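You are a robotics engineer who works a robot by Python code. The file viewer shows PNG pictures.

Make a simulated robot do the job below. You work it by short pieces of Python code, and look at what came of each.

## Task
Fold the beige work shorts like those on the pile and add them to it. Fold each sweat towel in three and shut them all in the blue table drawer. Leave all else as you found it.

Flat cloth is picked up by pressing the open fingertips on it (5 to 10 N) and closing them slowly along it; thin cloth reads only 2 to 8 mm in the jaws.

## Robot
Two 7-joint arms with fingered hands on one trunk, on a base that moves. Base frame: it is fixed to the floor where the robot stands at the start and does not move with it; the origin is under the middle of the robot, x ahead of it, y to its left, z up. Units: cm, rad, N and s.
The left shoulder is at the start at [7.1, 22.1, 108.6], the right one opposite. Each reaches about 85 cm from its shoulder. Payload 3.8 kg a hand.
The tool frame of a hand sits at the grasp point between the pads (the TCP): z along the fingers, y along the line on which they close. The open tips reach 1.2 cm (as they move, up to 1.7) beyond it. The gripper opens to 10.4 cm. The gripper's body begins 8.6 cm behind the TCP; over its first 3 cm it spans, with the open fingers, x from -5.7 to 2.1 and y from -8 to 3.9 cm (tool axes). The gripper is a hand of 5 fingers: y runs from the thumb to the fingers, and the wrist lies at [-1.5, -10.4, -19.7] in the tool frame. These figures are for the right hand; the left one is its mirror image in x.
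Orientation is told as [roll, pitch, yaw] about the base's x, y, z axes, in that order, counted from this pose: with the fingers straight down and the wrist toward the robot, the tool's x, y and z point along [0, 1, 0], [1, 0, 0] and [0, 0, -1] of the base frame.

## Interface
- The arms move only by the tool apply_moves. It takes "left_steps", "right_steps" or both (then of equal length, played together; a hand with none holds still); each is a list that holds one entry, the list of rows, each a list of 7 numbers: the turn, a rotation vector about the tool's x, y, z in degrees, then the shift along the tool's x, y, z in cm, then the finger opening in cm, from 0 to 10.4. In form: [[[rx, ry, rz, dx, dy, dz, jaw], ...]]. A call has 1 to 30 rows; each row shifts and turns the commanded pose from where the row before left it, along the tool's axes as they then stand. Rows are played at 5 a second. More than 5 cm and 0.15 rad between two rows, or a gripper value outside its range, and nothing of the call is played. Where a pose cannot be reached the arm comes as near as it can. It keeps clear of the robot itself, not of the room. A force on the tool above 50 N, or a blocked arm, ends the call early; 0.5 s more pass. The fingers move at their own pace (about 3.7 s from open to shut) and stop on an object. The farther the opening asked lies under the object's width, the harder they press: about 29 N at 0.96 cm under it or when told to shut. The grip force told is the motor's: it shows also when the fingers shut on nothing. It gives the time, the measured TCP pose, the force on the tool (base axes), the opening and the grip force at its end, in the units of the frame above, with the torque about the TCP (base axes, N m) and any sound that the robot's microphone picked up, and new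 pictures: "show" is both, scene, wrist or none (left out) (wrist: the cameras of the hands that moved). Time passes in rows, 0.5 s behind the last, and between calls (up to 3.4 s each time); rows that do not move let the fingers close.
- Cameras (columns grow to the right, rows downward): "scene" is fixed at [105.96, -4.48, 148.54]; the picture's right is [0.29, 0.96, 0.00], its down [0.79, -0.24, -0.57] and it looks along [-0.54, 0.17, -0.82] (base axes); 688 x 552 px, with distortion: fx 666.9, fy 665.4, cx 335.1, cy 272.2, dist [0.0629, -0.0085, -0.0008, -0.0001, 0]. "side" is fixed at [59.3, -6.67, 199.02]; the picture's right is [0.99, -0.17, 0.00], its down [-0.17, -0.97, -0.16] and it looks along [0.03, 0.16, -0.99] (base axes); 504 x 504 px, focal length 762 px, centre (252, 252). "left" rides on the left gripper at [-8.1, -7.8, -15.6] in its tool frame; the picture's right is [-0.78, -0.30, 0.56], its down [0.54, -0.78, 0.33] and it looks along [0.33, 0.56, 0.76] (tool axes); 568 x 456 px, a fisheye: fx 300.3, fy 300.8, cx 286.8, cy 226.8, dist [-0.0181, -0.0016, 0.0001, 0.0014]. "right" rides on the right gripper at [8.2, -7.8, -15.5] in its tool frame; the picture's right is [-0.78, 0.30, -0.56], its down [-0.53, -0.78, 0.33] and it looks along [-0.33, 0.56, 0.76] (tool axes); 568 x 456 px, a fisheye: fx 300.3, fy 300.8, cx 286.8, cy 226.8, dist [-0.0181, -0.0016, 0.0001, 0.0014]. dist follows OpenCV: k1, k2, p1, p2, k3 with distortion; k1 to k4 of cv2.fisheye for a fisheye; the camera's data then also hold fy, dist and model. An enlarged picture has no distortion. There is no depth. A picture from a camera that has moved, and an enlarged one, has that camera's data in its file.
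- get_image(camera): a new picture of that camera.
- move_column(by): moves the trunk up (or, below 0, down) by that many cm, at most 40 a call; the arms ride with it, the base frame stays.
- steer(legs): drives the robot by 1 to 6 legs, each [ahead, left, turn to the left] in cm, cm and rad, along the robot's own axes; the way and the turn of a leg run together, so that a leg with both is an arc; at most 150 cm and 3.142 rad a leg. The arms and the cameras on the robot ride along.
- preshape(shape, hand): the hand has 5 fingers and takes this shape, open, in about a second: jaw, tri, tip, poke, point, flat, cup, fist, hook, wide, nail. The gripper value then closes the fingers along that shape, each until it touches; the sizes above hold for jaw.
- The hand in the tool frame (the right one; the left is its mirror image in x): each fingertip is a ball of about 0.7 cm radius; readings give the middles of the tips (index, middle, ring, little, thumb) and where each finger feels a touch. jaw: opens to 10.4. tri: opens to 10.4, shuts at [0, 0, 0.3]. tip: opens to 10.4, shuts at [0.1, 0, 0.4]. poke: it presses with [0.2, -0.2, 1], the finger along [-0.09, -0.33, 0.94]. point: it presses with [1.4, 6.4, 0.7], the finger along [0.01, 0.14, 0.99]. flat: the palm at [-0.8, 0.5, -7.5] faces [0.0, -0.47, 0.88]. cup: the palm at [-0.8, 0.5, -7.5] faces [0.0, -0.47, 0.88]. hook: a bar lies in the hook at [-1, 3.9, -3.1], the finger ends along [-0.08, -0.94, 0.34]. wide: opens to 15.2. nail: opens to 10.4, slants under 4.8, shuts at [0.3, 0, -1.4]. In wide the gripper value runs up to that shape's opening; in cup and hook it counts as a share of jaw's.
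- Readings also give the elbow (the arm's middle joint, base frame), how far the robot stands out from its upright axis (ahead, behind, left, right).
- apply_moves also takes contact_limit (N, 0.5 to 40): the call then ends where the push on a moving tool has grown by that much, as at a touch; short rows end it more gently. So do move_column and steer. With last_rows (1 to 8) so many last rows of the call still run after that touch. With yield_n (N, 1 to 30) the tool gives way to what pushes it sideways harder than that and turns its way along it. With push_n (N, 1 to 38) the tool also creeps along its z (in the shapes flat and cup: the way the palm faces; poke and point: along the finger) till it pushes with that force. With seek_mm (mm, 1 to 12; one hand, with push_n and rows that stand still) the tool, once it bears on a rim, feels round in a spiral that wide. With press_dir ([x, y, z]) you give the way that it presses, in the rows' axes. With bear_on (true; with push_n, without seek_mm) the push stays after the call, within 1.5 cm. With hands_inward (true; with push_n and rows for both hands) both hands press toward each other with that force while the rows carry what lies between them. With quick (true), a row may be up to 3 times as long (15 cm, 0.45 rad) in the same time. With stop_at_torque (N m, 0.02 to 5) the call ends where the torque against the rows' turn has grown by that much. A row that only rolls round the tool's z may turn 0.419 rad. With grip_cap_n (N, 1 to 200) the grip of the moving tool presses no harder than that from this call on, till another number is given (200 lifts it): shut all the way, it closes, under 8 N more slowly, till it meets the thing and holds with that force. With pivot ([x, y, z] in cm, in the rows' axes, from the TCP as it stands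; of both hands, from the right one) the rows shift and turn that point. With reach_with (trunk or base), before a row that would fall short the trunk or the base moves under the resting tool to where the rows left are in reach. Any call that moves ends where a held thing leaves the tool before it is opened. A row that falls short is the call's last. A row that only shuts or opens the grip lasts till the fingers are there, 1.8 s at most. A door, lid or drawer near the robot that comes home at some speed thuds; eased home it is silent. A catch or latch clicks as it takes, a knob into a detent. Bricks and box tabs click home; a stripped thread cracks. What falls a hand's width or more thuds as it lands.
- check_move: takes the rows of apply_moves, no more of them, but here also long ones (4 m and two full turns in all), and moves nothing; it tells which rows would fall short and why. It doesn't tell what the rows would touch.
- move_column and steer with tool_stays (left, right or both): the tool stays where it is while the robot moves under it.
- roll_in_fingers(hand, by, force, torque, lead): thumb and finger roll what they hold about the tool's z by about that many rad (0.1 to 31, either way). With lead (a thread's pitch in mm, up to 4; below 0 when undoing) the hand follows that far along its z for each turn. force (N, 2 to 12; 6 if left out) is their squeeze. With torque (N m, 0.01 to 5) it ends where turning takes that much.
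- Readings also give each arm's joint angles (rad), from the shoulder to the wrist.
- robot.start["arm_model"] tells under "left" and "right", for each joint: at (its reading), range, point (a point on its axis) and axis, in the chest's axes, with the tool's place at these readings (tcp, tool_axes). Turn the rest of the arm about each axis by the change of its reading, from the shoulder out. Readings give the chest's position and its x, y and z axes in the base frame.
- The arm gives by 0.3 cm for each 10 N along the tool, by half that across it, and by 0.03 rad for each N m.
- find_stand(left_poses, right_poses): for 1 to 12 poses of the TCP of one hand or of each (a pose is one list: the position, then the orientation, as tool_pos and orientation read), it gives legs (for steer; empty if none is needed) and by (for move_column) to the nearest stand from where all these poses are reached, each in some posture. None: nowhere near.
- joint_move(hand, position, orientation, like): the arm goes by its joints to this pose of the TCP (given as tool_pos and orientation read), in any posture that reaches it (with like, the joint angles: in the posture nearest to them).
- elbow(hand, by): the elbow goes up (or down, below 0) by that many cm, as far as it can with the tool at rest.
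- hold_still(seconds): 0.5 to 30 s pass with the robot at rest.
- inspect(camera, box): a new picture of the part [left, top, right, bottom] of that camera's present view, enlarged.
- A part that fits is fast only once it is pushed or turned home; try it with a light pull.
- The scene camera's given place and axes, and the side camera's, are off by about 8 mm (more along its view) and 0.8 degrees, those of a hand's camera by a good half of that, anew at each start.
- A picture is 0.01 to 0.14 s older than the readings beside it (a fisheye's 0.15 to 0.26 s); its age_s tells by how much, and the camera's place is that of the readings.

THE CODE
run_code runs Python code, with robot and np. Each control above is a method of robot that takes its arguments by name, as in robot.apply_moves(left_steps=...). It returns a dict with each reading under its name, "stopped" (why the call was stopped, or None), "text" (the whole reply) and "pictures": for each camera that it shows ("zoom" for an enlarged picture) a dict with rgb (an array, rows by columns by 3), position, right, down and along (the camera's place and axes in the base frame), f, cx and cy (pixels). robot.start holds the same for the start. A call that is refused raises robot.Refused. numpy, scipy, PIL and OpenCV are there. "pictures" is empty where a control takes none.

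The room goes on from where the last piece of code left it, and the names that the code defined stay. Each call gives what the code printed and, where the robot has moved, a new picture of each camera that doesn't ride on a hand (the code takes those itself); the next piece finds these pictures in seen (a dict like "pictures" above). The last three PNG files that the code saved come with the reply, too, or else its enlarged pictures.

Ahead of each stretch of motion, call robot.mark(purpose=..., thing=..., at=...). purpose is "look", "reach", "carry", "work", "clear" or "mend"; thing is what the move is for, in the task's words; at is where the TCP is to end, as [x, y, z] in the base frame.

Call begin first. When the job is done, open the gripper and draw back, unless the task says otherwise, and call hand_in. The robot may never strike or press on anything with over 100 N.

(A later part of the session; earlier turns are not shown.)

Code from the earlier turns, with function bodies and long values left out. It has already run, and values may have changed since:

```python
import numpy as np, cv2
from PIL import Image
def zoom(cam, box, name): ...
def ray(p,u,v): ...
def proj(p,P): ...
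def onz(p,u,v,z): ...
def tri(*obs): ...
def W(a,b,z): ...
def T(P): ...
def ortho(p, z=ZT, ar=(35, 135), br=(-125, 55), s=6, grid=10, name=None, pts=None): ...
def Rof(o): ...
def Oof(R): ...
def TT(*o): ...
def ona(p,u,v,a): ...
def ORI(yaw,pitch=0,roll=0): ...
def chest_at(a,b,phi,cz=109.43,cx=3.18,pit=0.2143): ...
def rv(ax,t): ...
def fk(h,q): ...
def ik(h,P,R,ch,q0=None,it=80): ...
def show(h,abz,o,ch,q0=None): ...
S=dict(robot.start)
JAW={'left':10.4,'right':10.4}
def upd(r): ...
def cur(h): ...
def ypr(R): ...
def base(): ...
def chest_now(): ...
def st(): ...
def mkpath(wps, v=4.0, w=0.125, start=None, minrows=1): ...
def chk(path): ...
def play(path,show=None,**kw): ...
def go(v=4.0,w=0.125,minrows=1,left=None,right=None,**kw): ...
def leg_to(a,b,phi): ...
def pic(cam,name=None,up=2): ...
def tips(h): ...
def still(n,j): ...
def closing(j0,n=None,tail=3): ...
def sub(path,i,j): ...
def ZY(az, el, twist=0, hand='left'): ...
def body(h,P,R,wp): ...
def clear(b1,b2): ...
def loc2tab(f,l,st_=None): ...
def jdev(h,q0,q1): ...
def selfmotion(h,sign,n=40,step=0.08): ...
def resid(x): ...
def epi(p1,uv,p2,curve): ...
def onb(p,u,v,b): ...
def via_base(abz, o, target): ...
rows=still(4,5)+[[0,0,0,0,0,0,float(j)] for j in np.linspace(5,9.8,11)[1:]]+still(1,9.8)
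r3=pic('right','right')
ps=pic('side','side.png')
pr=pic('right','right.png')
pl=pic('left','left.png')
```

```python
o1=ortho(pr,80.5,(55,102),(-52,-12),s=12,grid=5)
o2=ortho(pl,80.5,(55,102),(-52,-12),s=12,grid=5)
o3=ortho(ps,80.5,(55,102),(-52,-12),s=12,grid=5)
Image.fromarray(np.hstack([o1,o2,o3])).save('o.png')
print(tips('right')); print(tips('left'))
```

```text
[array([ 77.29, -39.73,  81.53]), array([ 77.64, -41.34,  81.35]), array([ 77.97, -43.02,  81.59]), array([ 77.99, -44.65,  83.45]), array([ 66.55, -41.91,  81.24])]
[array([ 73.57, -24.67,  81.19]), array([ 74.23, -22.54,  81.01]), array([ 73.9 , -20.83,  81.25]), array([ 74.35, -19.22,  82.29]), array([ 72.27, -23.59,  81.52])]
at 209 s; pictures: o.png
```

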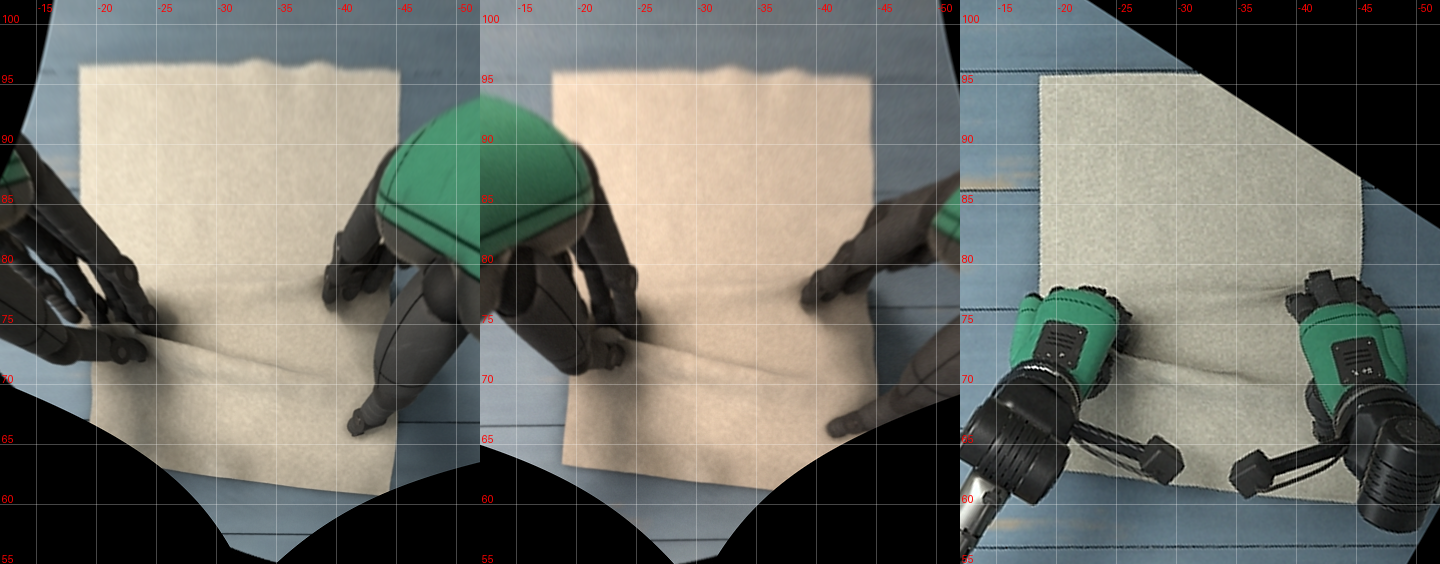

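```python
robot.mark(purpose='mend',thing='white sweat towel',at=W(71.8,-41.2,81.5).tolist())
JAW['right']=9.8
p=mkpath({'right':[((71.9,-41.2,83.2),(9,2,2),9.0),((71.8,-41.2,83.2),(8,2,2),5.2),((71.8,-41.2,82.2),(8,2,2),5.2)]},v=[0.5,0.02,0.4],minrows=14)
print(chk(p))
# rows by hand: up, narrow, down
rows=[]
P0,Rr=cur('right')
up=Rr.T@np.array([0,0,1.0])
rows+= [[0,0,0,*(up*0.9),9.8],[0,0,0,*(up*0.9),9.0]]
rows+= [[0,0,0,0,0,0,j] for j in (8.2,7.4,6.6,5.8)]
rows+= [[0,0,0,*(-up*0.4),5.2],[0,0,0,*(-up*0.4),5.2],[0,0,0,0,0,0,5.2]]
r=upd(robot.apply_moves(right_steps=[np.array(rows,float).round(4).tolist()])); JAW['right']=5.2
st(); pr=pic('right','right'); pl=pic('left','left'); ps=pic('side')
Image.fromarray(np.hstack([ortho(x,80.5,(55,102),(-52,-12),s=12,grid=5) for x in (pr,pl,ps)])).save('o.png')
```

```text
(14, 'every row is in reach\nright fingertips at the last pose, as now bent (base frame): [[86.2, -10.6, 81.8], [87.1, -12.1, 81.7], [88.0, -13.5, 81.9], [88.5, -15.0, 83.8], [76.9, -16.3, 81.5]]')
t 212.8 stopped None base [ 21.21 -44.68   0.42] chest [ 23.68 -43.61 109.6 ] travel [-17.2, 28.4]
  left [ 72.61 -23.28  81.5 ] [-13.1   0.5  -4.8] gap 0.86 gf 29.0 F [ 1.31 -0.49  7.4 ] elb [35. -1. 96.] q [ 1.23  0.51 -1.11  1.7   0.92 -1.14  0.43]
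  right [ 71.93 -41.16  82.3 ] [9.1 2.  2. ] gap 5.21 gf 0.0 F [ 0.21 -0.29  0.1 ] elb [ 57. -77.  94.] q [ 0.84  0.91 -0.83  2.29  0.46 -1.63  1.26]
at 213 s; pictures: scene, side, right.png, left.png, o.png
```

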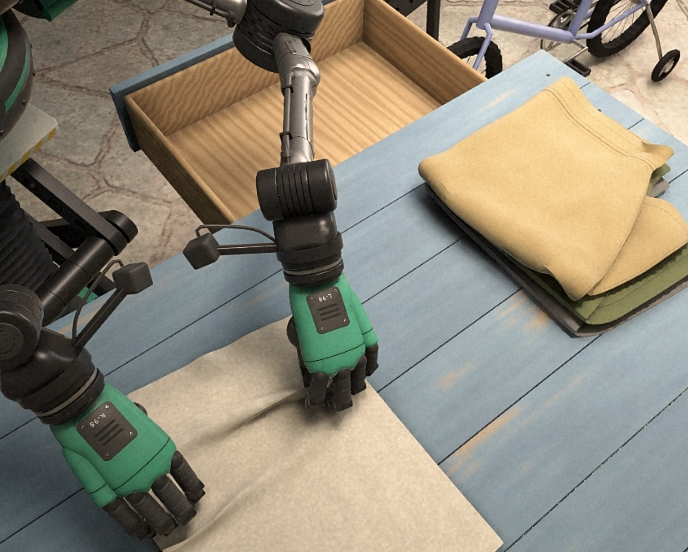

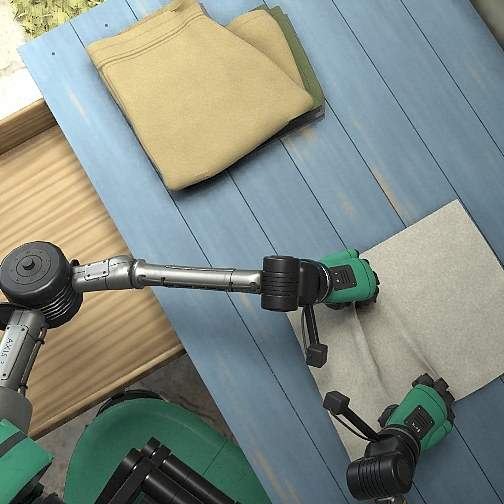

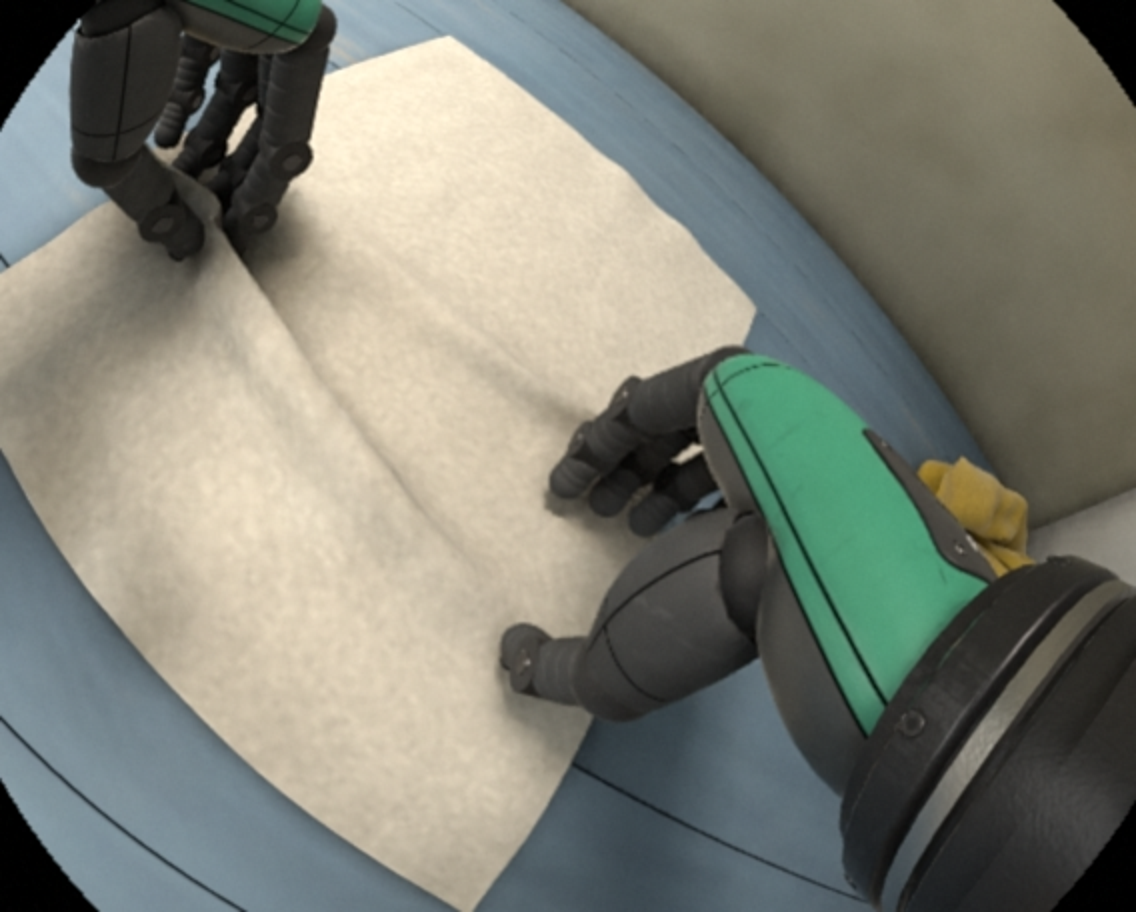

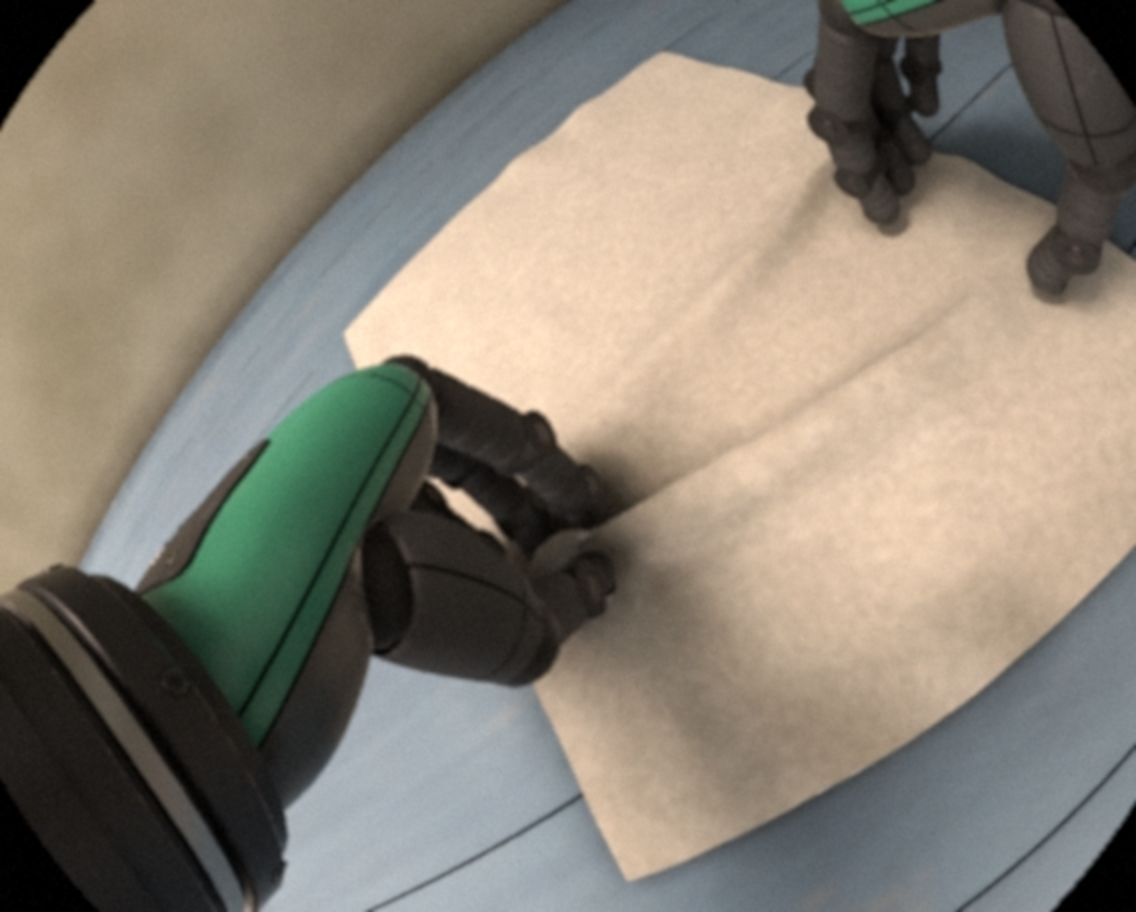

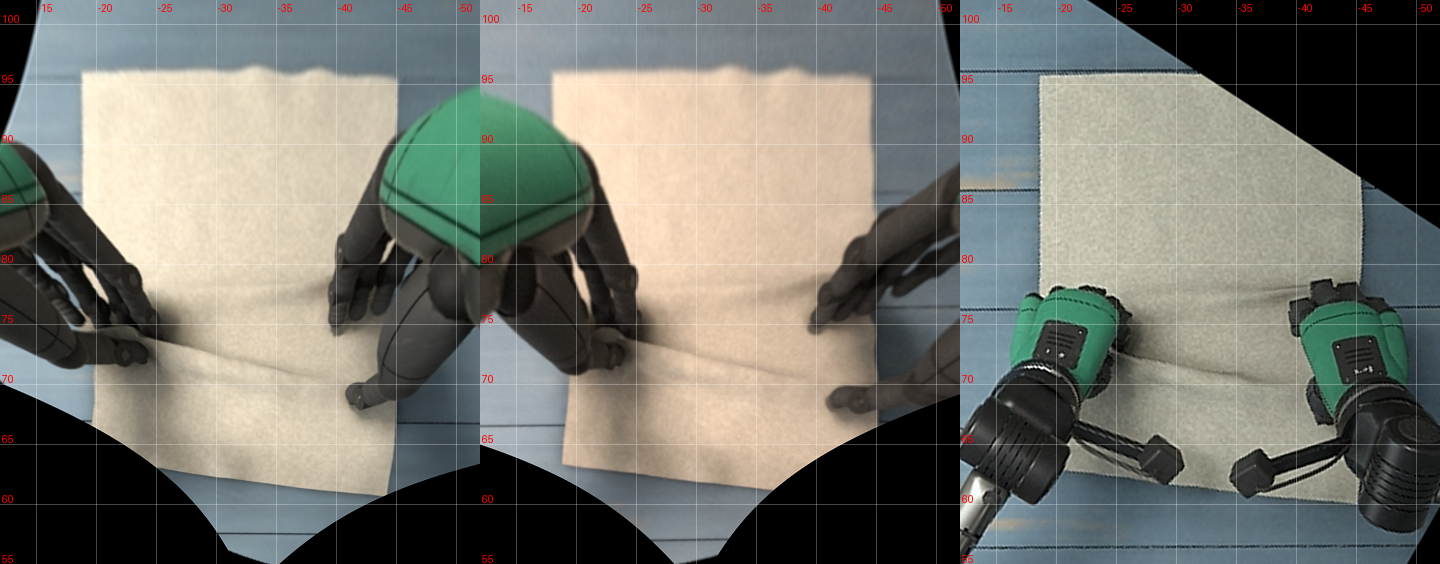

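```python
robot.mark(purpose='reach',thing='white sweat towel',at=W(71.9,-41.2,81.5).tolist())
rows=[[0,0,0,0,0,0.3,5.2],[0,0,0,0,0,0.3,5.2]]+still(3,5.2)+closing(5.2,12,3)
r=upd(robot.apply_moves(right_steps=[rows],push_n=7)); JAW['right']=0
st(); pr=pic('right','right'); pl=pic('left','left'); ps=pic('side')
Image.fromarray(np.hstack([ortho(x,80.5,(55,102),(-52,-12),s=12,grid=5) for x in (pr,pl,ps)])).save('o.png')
```

```text
t 219.3 stopped None base [ 21.21 -44.68   0.42] chest [ 23.62 -43.62 109.57] travel [-17.2, 28.4]
  left [ 72.58 -23.29  81.51] [-13.1   0.5  -4.8] gap 0.86 gf 29.2 F [ 1.98 -0.41  6.7 ] elb [35. -1. 96.] q [ 1.22  0.51 -1.11  1.7   0.92 -1.14  0.43]
  right [ 72.11 -41.09  81.6 ] [9.1 2.6 2.1] gap 1.0 gf 29.2 F [0.78 0.67 7.7 ] elb [ 57. -77.  94.] q [ 0.82  0.91 -0.84  2.28  0.43 -1.6   1.26]
at 219 s; pictures: scene, side, right.png, left.png, o.png
```

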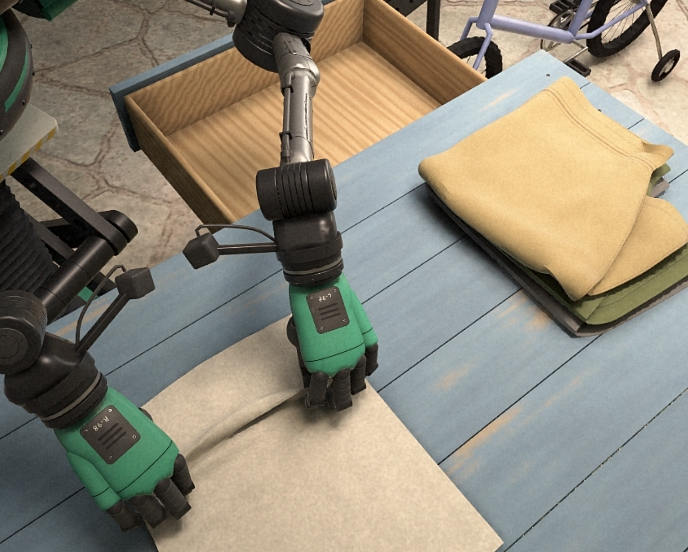

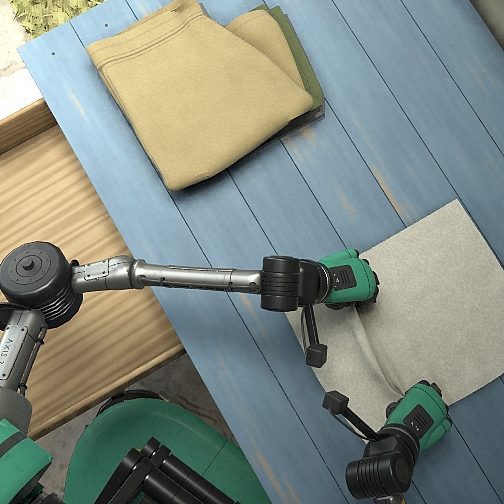

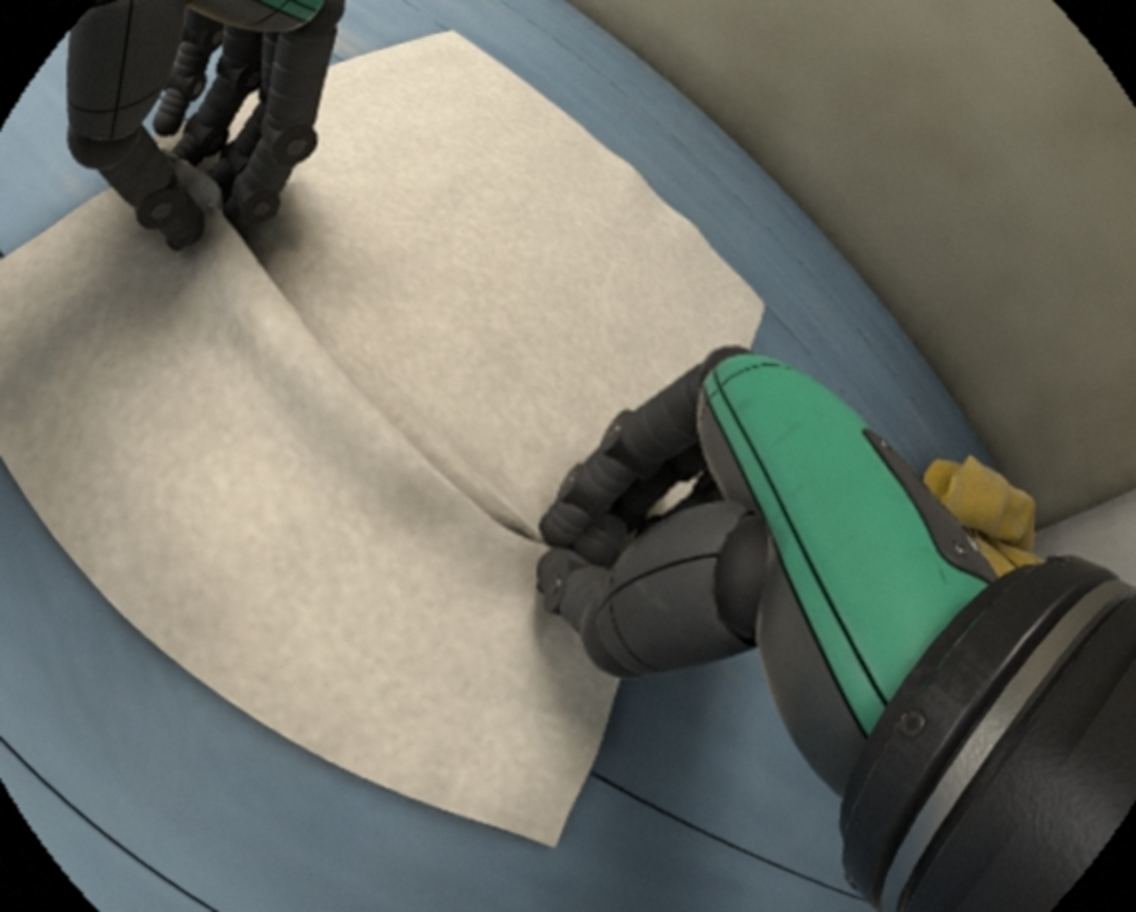

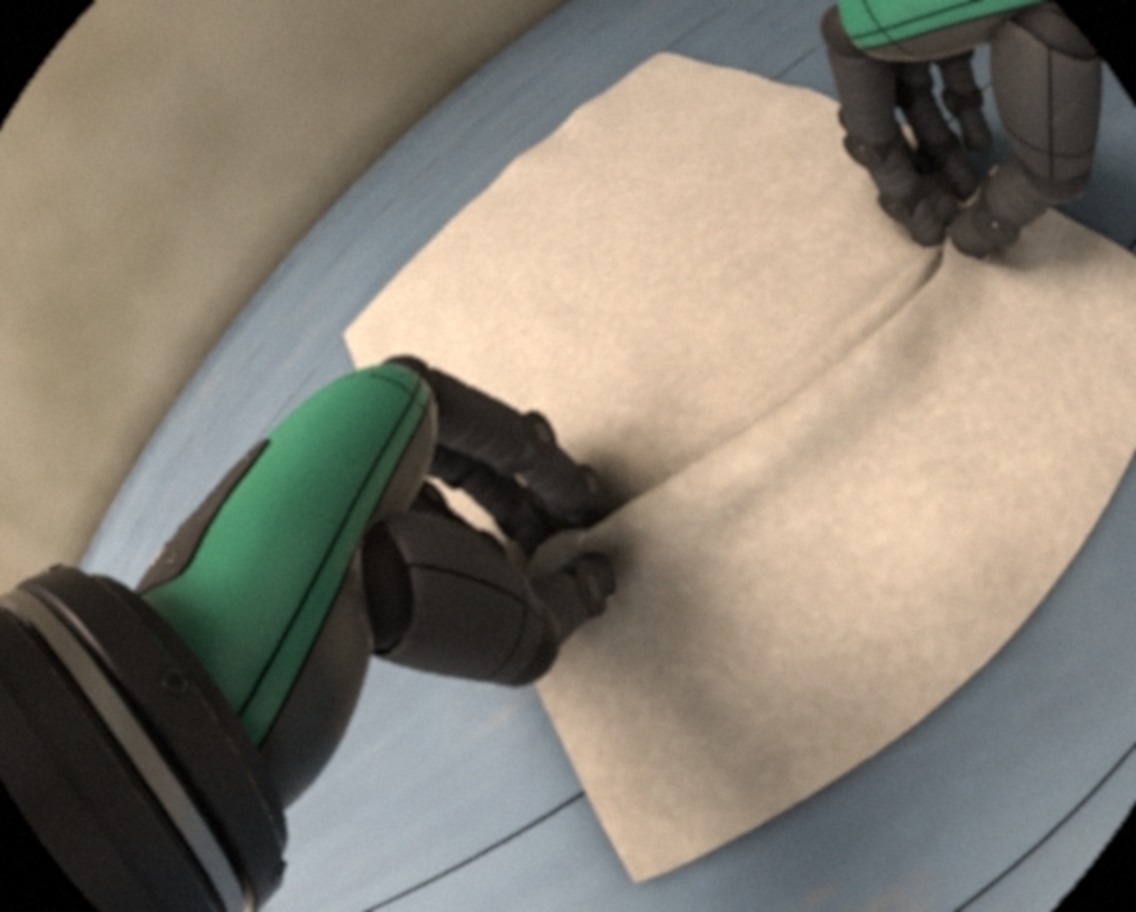

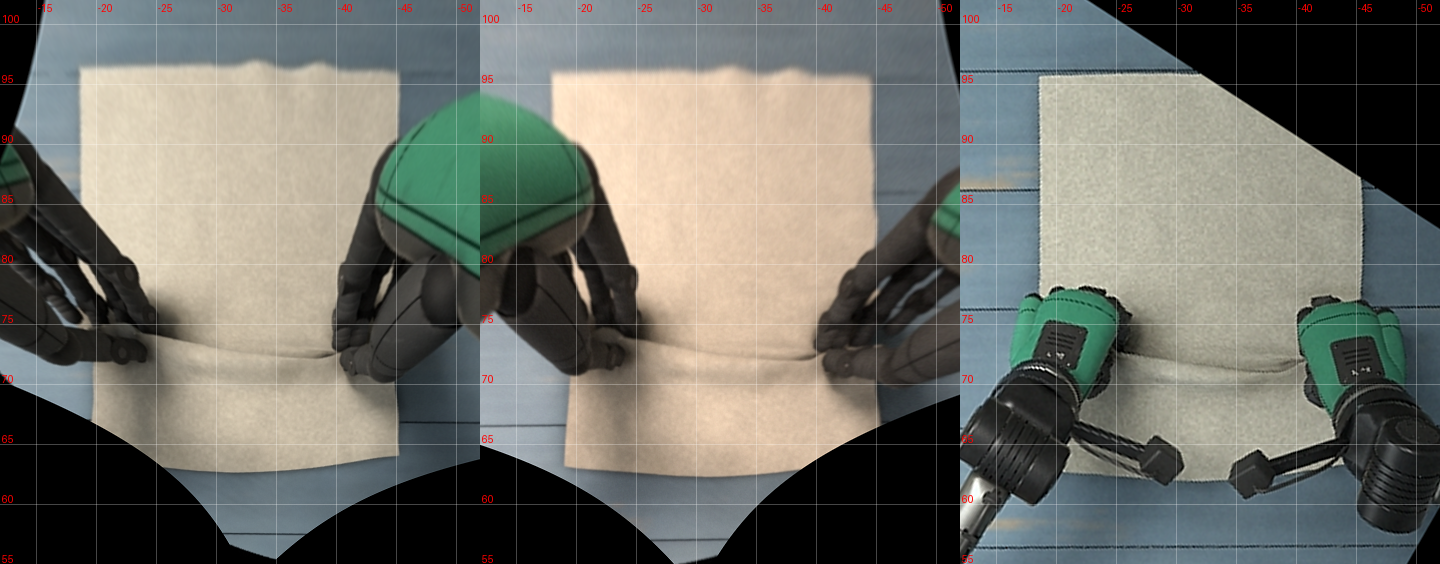

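```python
z1=zoom('right',[235,235,335,325],'z1'); z2=zoom('left',[420,70,530,160],'z2'); z3=zoom('scene',[100,430,240,552],'z3')
print(tips('right')); print({k:v for k,v in S.items() if 'touch' in k or 'feel' in k})
```

```text
[array([ 73.28, -40.7 ,  81.36]), array([ 73.57, -42.05,  81.31]), array([ 73.35, -43.64,  81.54]), array([ 73.86, -45.24,  82.65]), array([ 71.97, -41.22,  81.55])]
{'left_touch': [[-0.75, 0.93, -1.4], None, [2.78, 0.62, -1.11], [4.34, 0.78, -1.41], [-0.08, -0.11, -0.8]]}
at 219 s; pictures: z1.png, z2.png, z3.png
```

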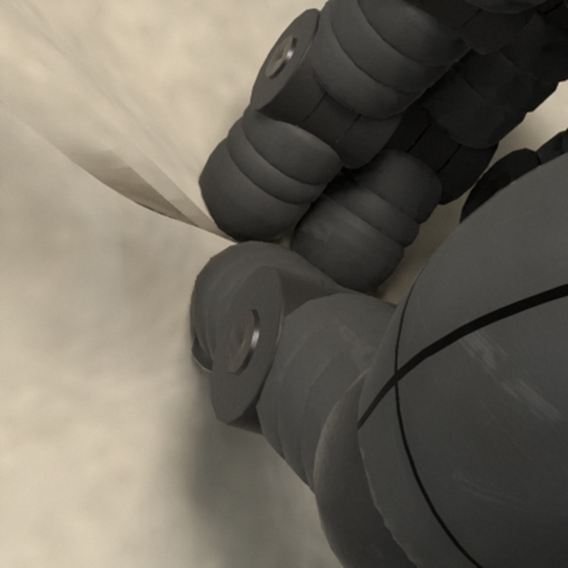

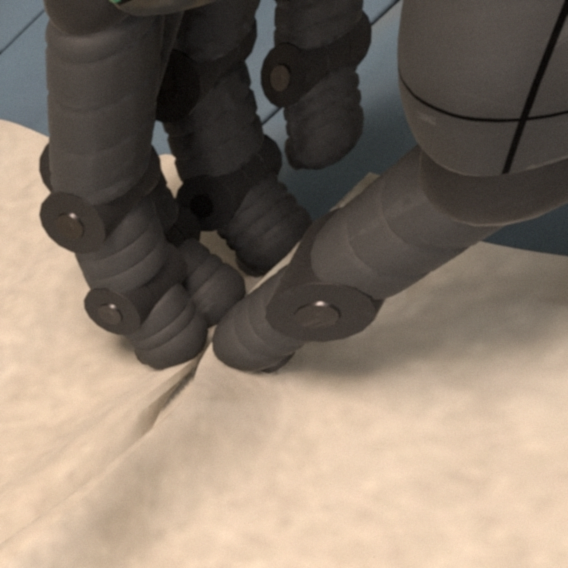

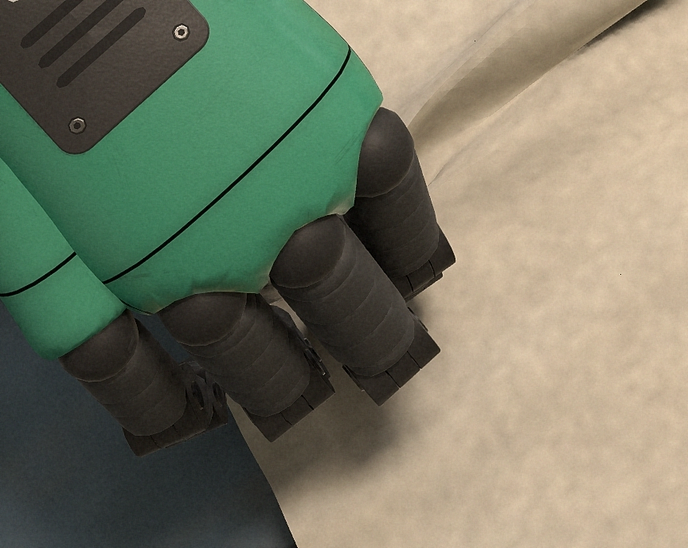

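```python
print(r['text'][:1800])
robot.mark(purpose='carry',thing='white sweat towel',at=W(73,-41.1,85.5).tolist())
p=mkpath({'left':[((73.3,-23.3,85.8),None,0)],'right':[((73.1,-41.1,85.8),None,0)]},v=0.9)
r=play(p); st(); pr=pic('right','right'); pl=pic('left','left'); print(tips('right')); print({k:v for k,v in S.items() if 'touch' in k})
```

```text
time_s: 219.3
left_tool_pos: [76.15, 3.31, 81.51]
left_orientation: [-0.084, -0.009, 0.126]
left_ft_force: [2.0, 0.3, 6.7]
left_mean force: [1.86, 0.1, 6.97]
left_ft_torque: [0.08, -0.04, -0.03]
left_finger_gap: 0.86
left_finger_force: 29.2
left_shape: jaw
left_fingertips: [[-1.1, 1.26, 0.42], [1.06, 1.31, 0.41], [2.69, 0.72, 0.03], [4.27, 0.8, -1.15], [-0.38, -0.24, 0.01]]
left_joint angles: [1.223, 0.511, -1.114, 1.696, 0.923, -1.138, 0.433]
left_elbow: [33.3, 10.79, 95.7]
right_tool_pos: [81.88, -13.55, 81.6]
right_orientation: [0.037, -0.045, 0.512]
right_ft_force: [0.5, 0.9, 7.7]
right_mean force: [0.98, 0.41, 7.07]
right_ft_torque: [0.03, -0.03, 0.05]
right_finger_gap: 1.0
right_finger_force: 29.2
right_shape: jaw
right_fingertips: [[0.19, 1.21, 0.3], [-1.19, 1.28, 0.3], [-2.71, 0.82, 0.0], [-4.33, 1.13, -1.16], [-0.1, -0.16, 0.04]]
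right_joint angles: [0.824, 0.909, -0.841, 2.276, 0.429, -1.604, 1.264]
right_elbow: [79.91, -52.39, 93.8]
right joints allow a turn about the tool's z of: [0.524, -4.189]
trunk travel left (down, up): [-17.2, 28.4]
robot x, y, heading: [35.38, -34.56, 0.773]
stands out: [62.0, 36.0, 42.0, 51.0]
chest position: [37.28, -32.73, 109.57]
chest axes: [[0.703, 0.6797, -0.2093], [-0.6951, 0.7189, -0.0002], [0.1503, 0.1456, 0.9779]]
t 221.3 stopped None base [ 21.21 -44.68   0.42] chest [ 23.77 -43.58 109.61] travel [-17.2, 28.4]
  left [ 73.29 -23.33  85.3 ] [-13.1  -0.   -5. ] gap 0.81 gf 28.9 F [ 0.6  -0.97 -0.1 ] elb [36. -2. 97.] q [ 1.29  0.48 -1.08  1.69  0.98 -1.22  0.43]
  right [ 73.1  -41.07  85.27] [9. 2. 2.] gap 0.95 gf 28.8 F [ 0.52  0.55 -0.2 ] elb [ 58. -76.  95.] q [ 0.9   0.89 -0.78  2.27  0.52 -1.68  1.21]
[array([ 74.27, -40.68,  85.02]), array([ 74.56, -42.03,  84.97]), array([ 74.33, -43.61,  85.2 ]), array([ 74.72, -45.19,  86.33]), array([ 72.96, -41.19,  85.22])]
{'left_touch': [[-0.75, 0.93, -1.4], None, [2.78, 0.62, -1.11], [4.34, 0.78, -1.41], [-0.08, -0.11, -0.8]]}
at 221 s; pictures: scene, side, right.png, left.png
```

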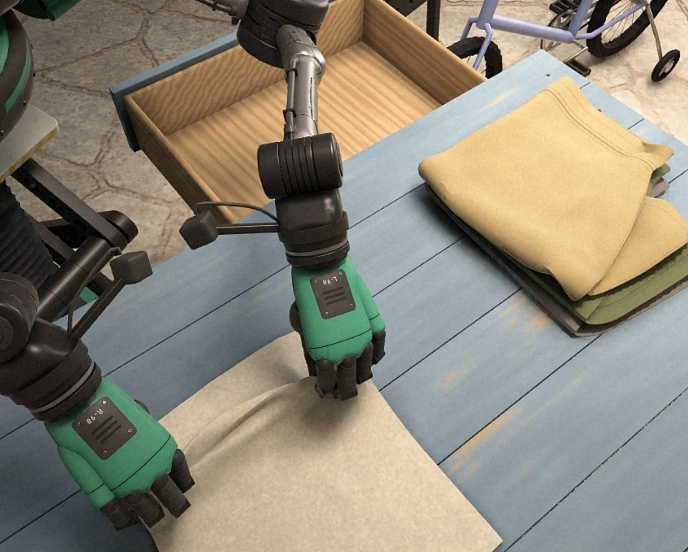

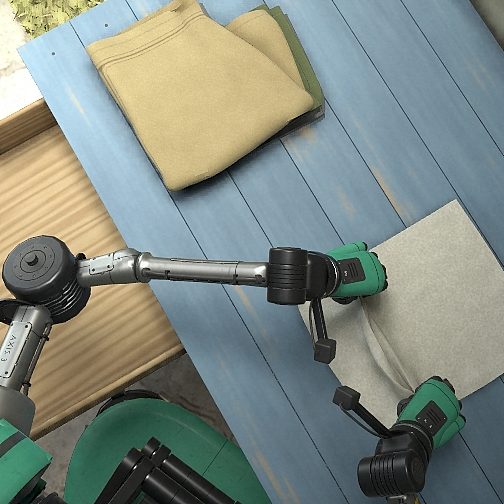

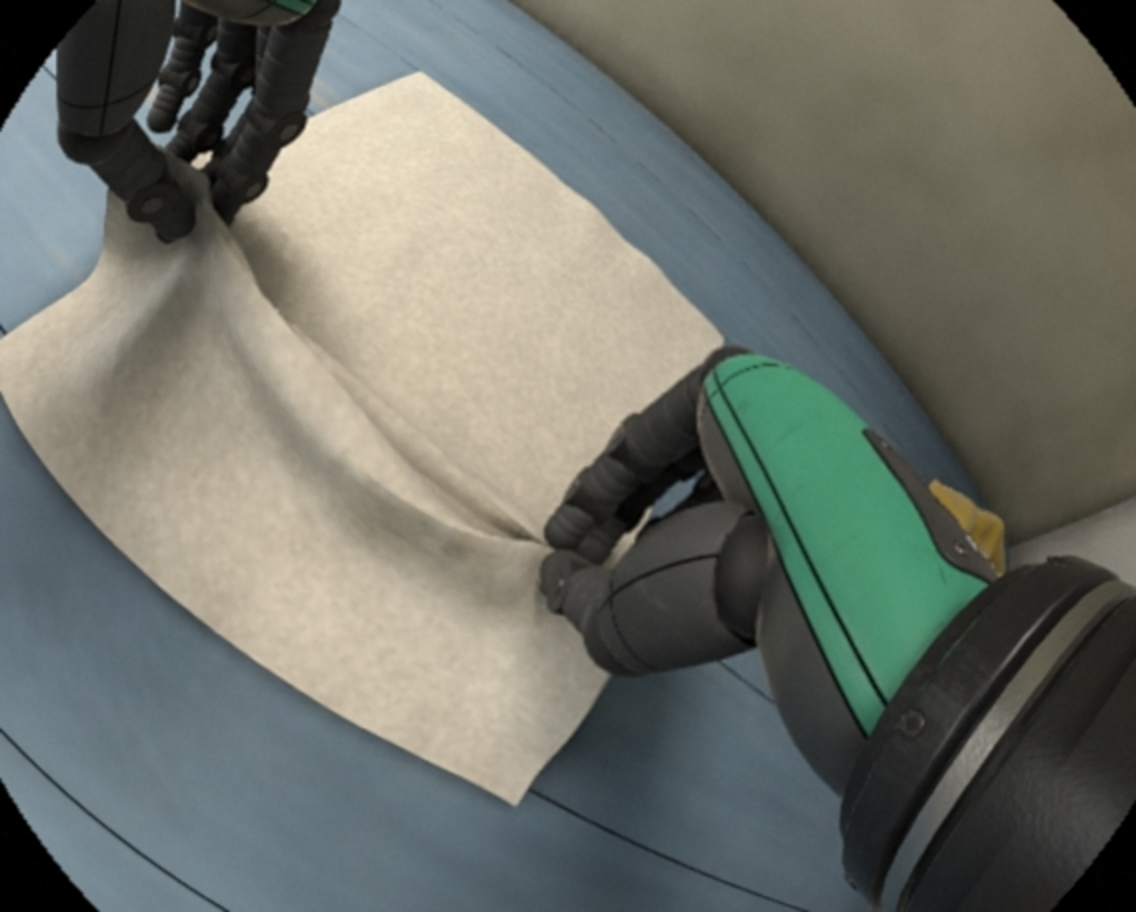

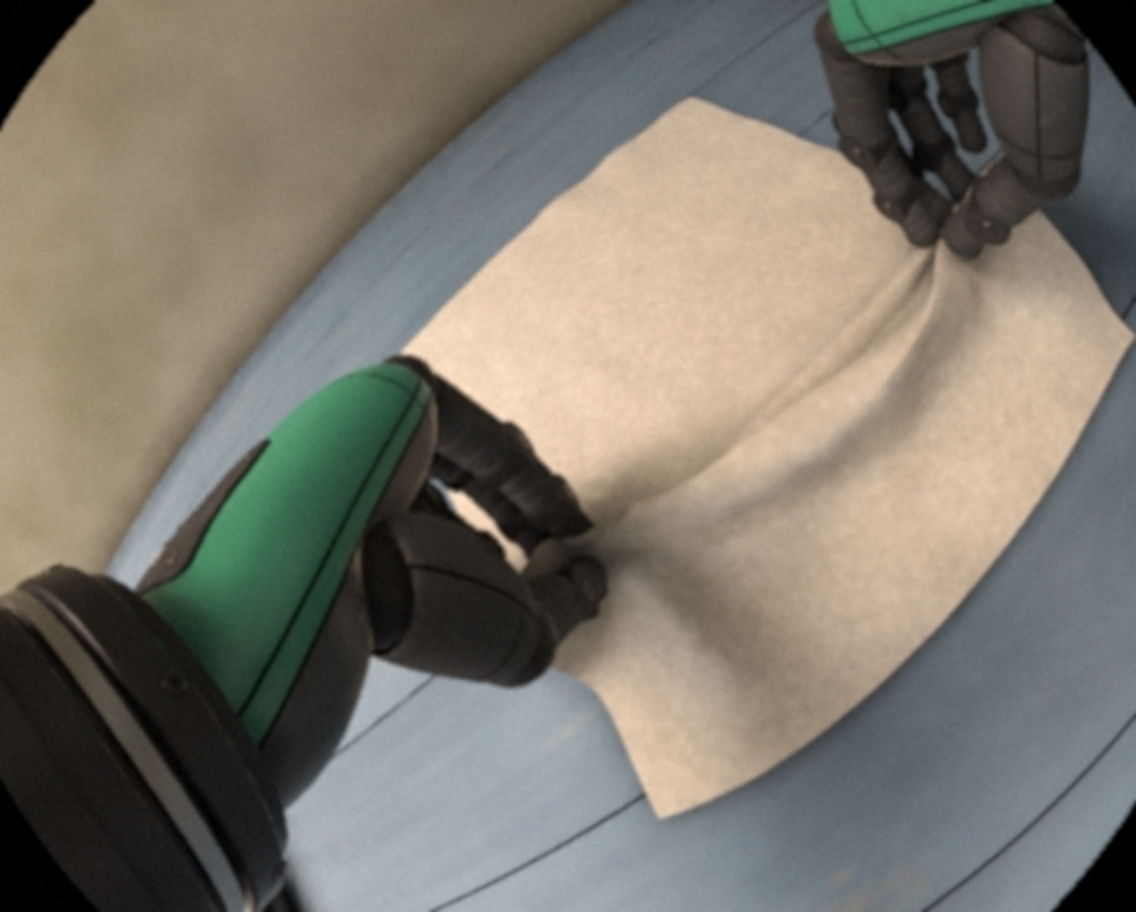

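```python
tgt=(21.0,-45.0,1.5)
L1,oL=via_base((20.8,5.0,108),(78,20,-3),tgt); R1,oR=via_base((38.7,5.0,108),(91,16,0),tgt)
print(np.round(L1,1),np.round(oL,1),np.round(R1,1),np.round(oR,1))
# keep the spacing on the way
def pair(c,yaw,z,d=17.9):
    u=np.array([-np.sin(np.radians(yaw)),np.cos(np.radians(yaw))])
    return (c[0]+u[0]*d/2,c[1]+u[1]*d/2,z),(c[0]-u[0]*d/2,c[1]-u[1]*d/2,z)
cE=(np.array(L1[:2])+np.array(R1[:2]))/2; yE=90-np.degrees(tgt[2]-base()[2])
wl=[];wr=[]
for c_,y_,z_,f in [((75,-32.2),0,93,0.3),((74.5,-32),3,100,0.55),((72.5,-30.8),yE*0.45,105.5,0.8),(cE,yE,108,1)]:
    l_,r_=pair(c_,y_,z_)
    wl.append((l_,(y_-13+f*1,20*f,-5+2*f),0)); wr.append((r_,(y_+9-8*f,2+14*f,2-2*f),0))
p=mkpath({'left':wl,'right':wr},v=[2,2.2,2.2,2.0]); print(chk(p)[0],chk(p)[1][:200])
print(np.round(np.linalg.norm(p['left'][1]-p['right'][1],axis=1),2))
ch=chest_at(*tgt)
for b_,z_ in [(5,108),(17,88),(30,76.2),(20,68)]:
    show('left',(20.8,b_,z_),(78,18,-3),ch); show('right',(38.7,b_,z_),(91,10,0),ch)
```

```text
[ 65.2 -21.  108. ] [16.1 20.  -3. ] [ 73.7 -36.8 108. ] [29.1 16.   0. ]
14 every row is in reach
left fingertips at the last pose, as now bent (base frame): [[69.7, 3.6, 108.1], [68.8, 4.5, 108.0], [67.3, 5.6, 108.1], [66.2, 6.7, 109.2], [68.3, 2.7, 107.9]]
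right fingertips 
[17.74 17.79 17.83 17.86 17.89 17.91 17.91 17.9  17.9  17.9  17.9  17.9
 17.86 17.83 17.9 ]
left (20.8, 5, 108) (78, 18, -3) err 0.00 [ 1.42  0.42 -0.72  2.18  0.64 -1.91  0.94] elbow [ -9.  -9. 101.] wrist [ 15. -10. 123.] ext 33.9
right (38.7, 5, 108) (91, 10, 0) err 0.02 [ 1.41  0.66 -0.59  2.13  0.88 -1.91  0.81] elbow [ 62. -18. 102.] wrist [ 40.  -9. 126.] ext 35.3
left (20.8, 17, 88) (78, 18, -3) err 0.00 [ 1.    0.47 -0.81  1.87  0.29 -1.3   0.8 ] elbow [-10. -15.  91.] wrist [ 15.   2. 103.] ext 41.6
right (38.7, 17, 88) (91, 10, 0) err 0.01 [ 1.09  0.63 -0.79  1.81  0.52 -1.35  0.72] elbow [ 60. -20.  94.] wrist [ 40.   3. 106.] ext 43.1
left (20.8, 30, 76.2) (78, 18, -3) err 0.00 [ 1.08  0.21 -0.83  1.08  0.27 -0.77  0.61] elbow [ -3. -13.  91.] wrist [15. 15. 92.] ext 56.2
right (38.7, 30, 76.2) (91, 10, 0) err 0.01 [ 1.21  0.28 -0.89  0.95  0.47 -0.86  0.51] elbow [ 51. -15.  95.] wrist [40. 16. 94.] ext 57.9
left (20.8, 20, 68) (78, 18, -3) err 0.03 [ 0.76  0.34 -0.85  1.43  0.   -0.79  0.84] elbow [ -7. -20.  85.] wrist [15.  5. 83.] ext 50.8
right (38.7, 20, 68) (91, 10, 0) err 0.02 [ 0.89  0.49 -0.92  1.4   0.27 -0.87  0.77] elbow [ 57. -22.  89.] wrist [40.  6. 86.] ext 51.4
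at 221 s; pictures: scene, side
```

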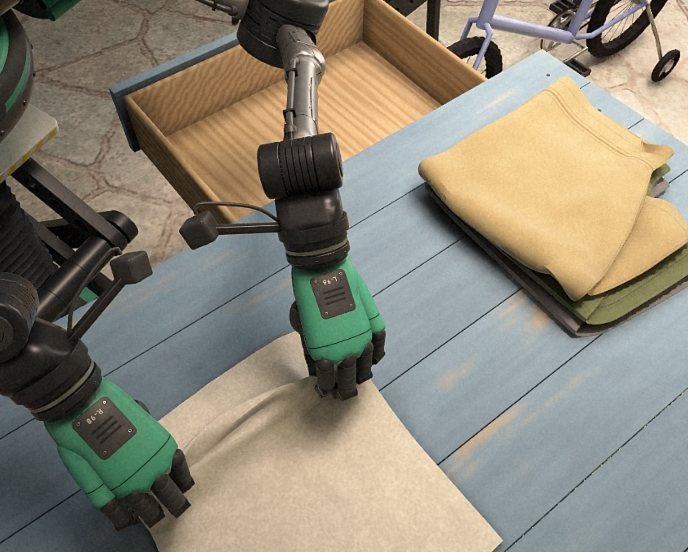

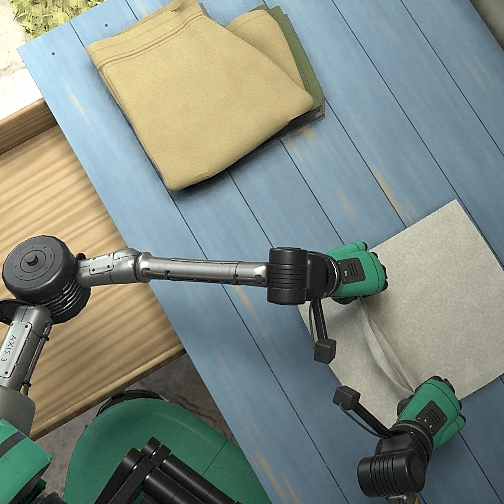

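```python
robot.mark(purpose='carry',thing='white sweat towel',at=W(*L1).tolist())
r=play(p); st(); pr=pic('right','right'); pl=pic('left','left')
```

```text
t 225.2 stopped None base [ 21.21 -44.68   0.42] chest [ 23.76 -43.59 109.63] travel [-17.2, 28.4]
  left [ 65.24 -21.   108.02] [15.9 20.1 -2.9] gap 0.78 gf 29.2 F [ 0.97 -0.25 -0.5 ] elb [ 36.   2. 105.] q [ 1.58  0.6  -0.9   2.21  0.77 -1.75  1.09]
  right [ 73.67 -36.76 108.11] [29.2 15.9  0. ] gap 0.92 gf 28.7 F [ 0.21 -0.29 -0.4 ] elb [ 63. -73. 106.] q [ 1.54  0.85 -0.79  2.2   0.94 -1.7   0.94]
at 226 s; pictures: scene, side, right.png, left.png
```

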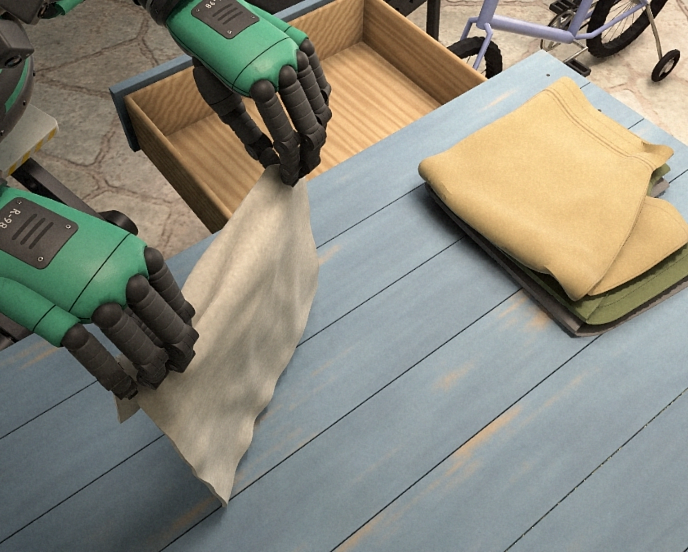

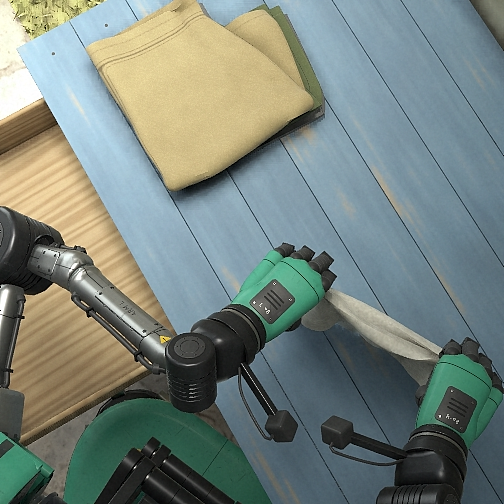

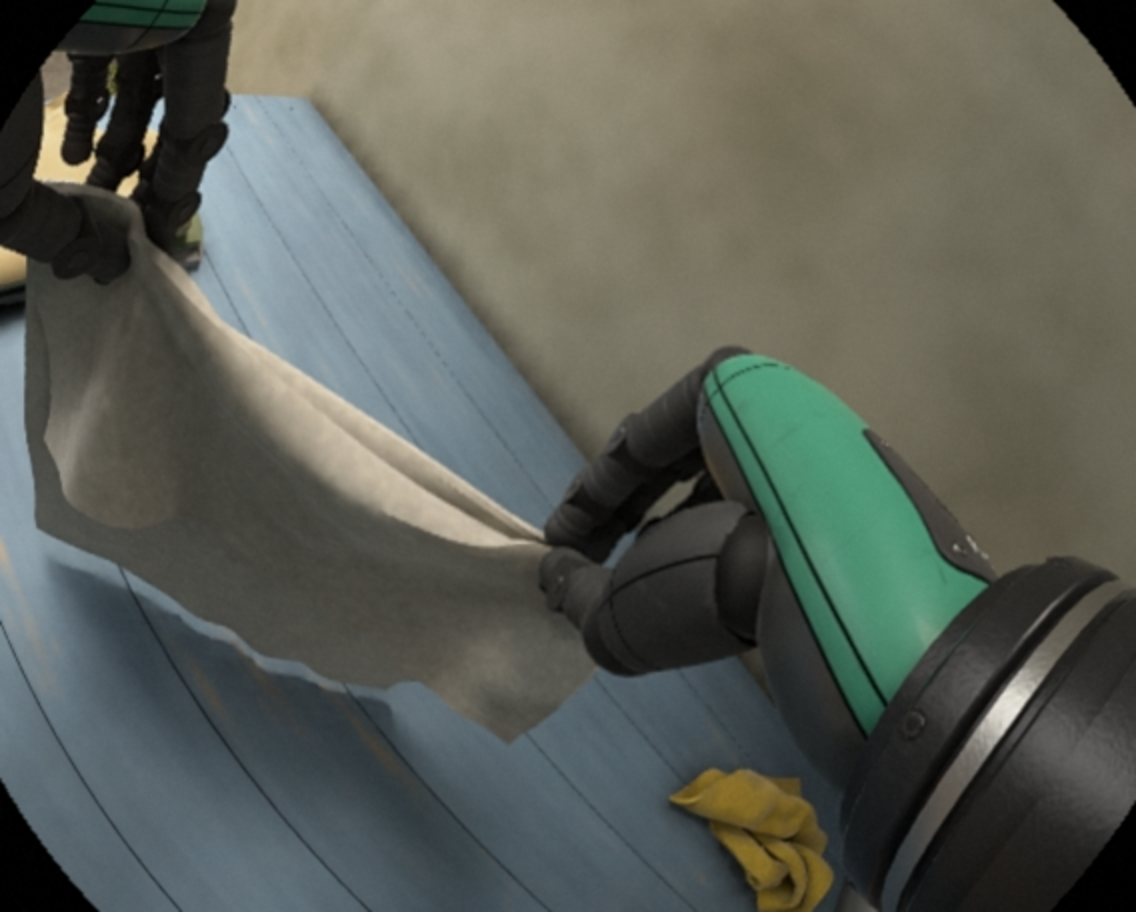

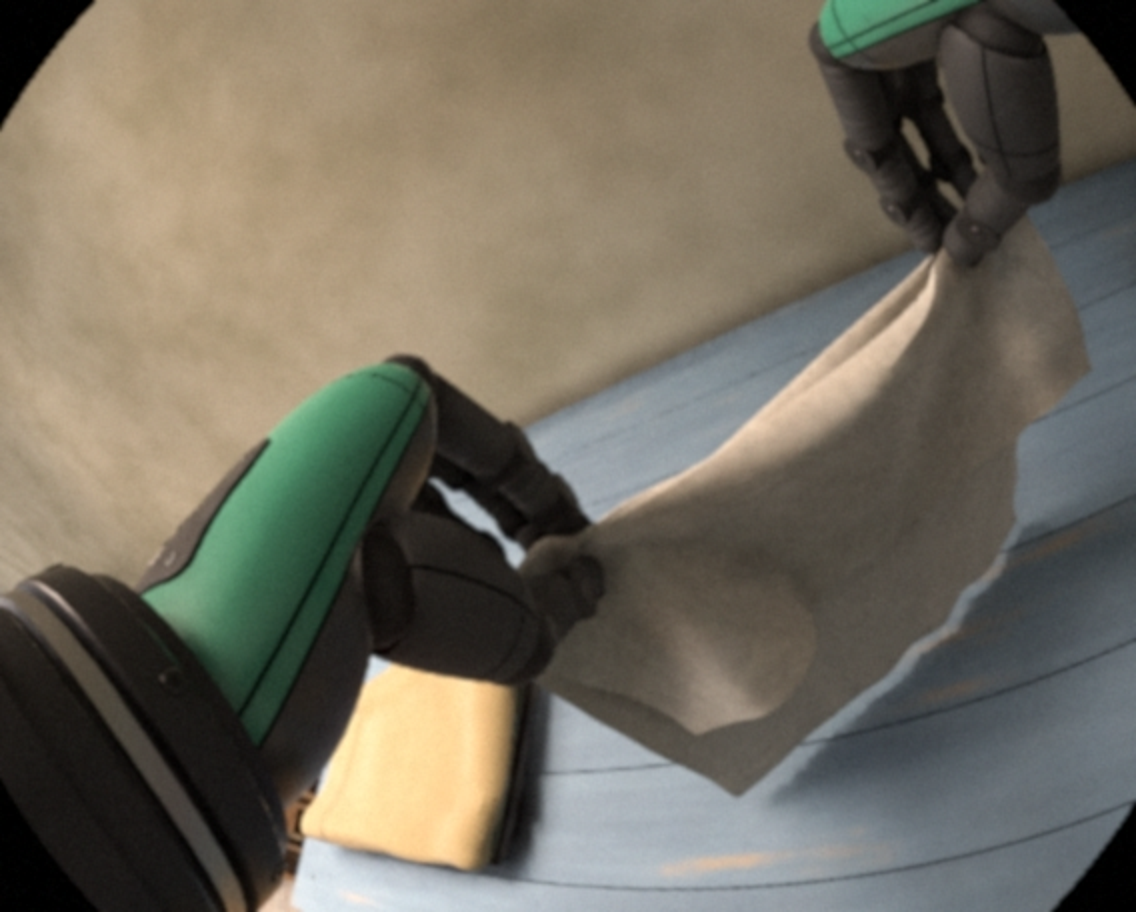

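```python
sc=seen['scene']; ps=seen['side']
print('long L',TT((pr,37/2,525/2),(pl,740/2,797/2)))
print('short R',TT((pr,510/2,742/2),(pl,1090/2,370/2)))
print('short L',TT((pr,47/2,435/2),(pl,697/2,733/2)))
print('long R',TT((sc,227,507),(pl,1017/2,522/2)))
print('short R2',TT((sc,120,422),(pl,1090/2,370/2)))
print(leg_to(*tgt))
```

```text
long L (array([ 62.73, -16.13,  82.23]), [0.14, 0.14])
short R (array([ 73.43, -41.67,  98.81]), [0.07, 0.07])
short L (array([ 63.43, -19.21,  95.89]), [0.15, 0.15])
long R (array([ 77.3 , -38.1 ,  82.37]), [0.18, 0.18])
short R2 (array([ 72.53, -41.61,  99.84]), [0.46, 0.46])
[-0.3979879631290394, -0.014821189911488277, 1.081]
at 226 s; pictures: none, as the robot has not moved
```

```python
robot.mark(purpose='carry',thing='white sweat towel',at=W(20.8,5,108).tolist())
r=upd(robot.steer(legs=[leg_to(*tgt)])); st(); pr=pic('right','right'); pl=pic('left','left')
```

```text
t 229.6 stopped None base [ 20.48 -45.11   1.49] chest [ 20.89 -42.05 109.61] travel [-17.2, 28.4]
  left [ 20.63   5.19 108.01] [77.7 20.1 -2.9] gap 0.3 gf 29.1 F [ 0.61  0.2  -0.9 ] elb [-13. -10. 105.] q [ 1.58  0.6  -0.9   2.21  0.77 -1.75  1.09]
  right [ 38.47   5.14 108.07] [90.8 15.9 -0.1] gap 0.27 gf 29.3 F [ 0.26  0.12 -0.1 ] elb [ 65. -21. 106.] q [ 1.54  0.85 -0.79  2.2   0.94 -1.7   0.94]
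at 230 s; pictures: scene, side, right.png, left.png
```

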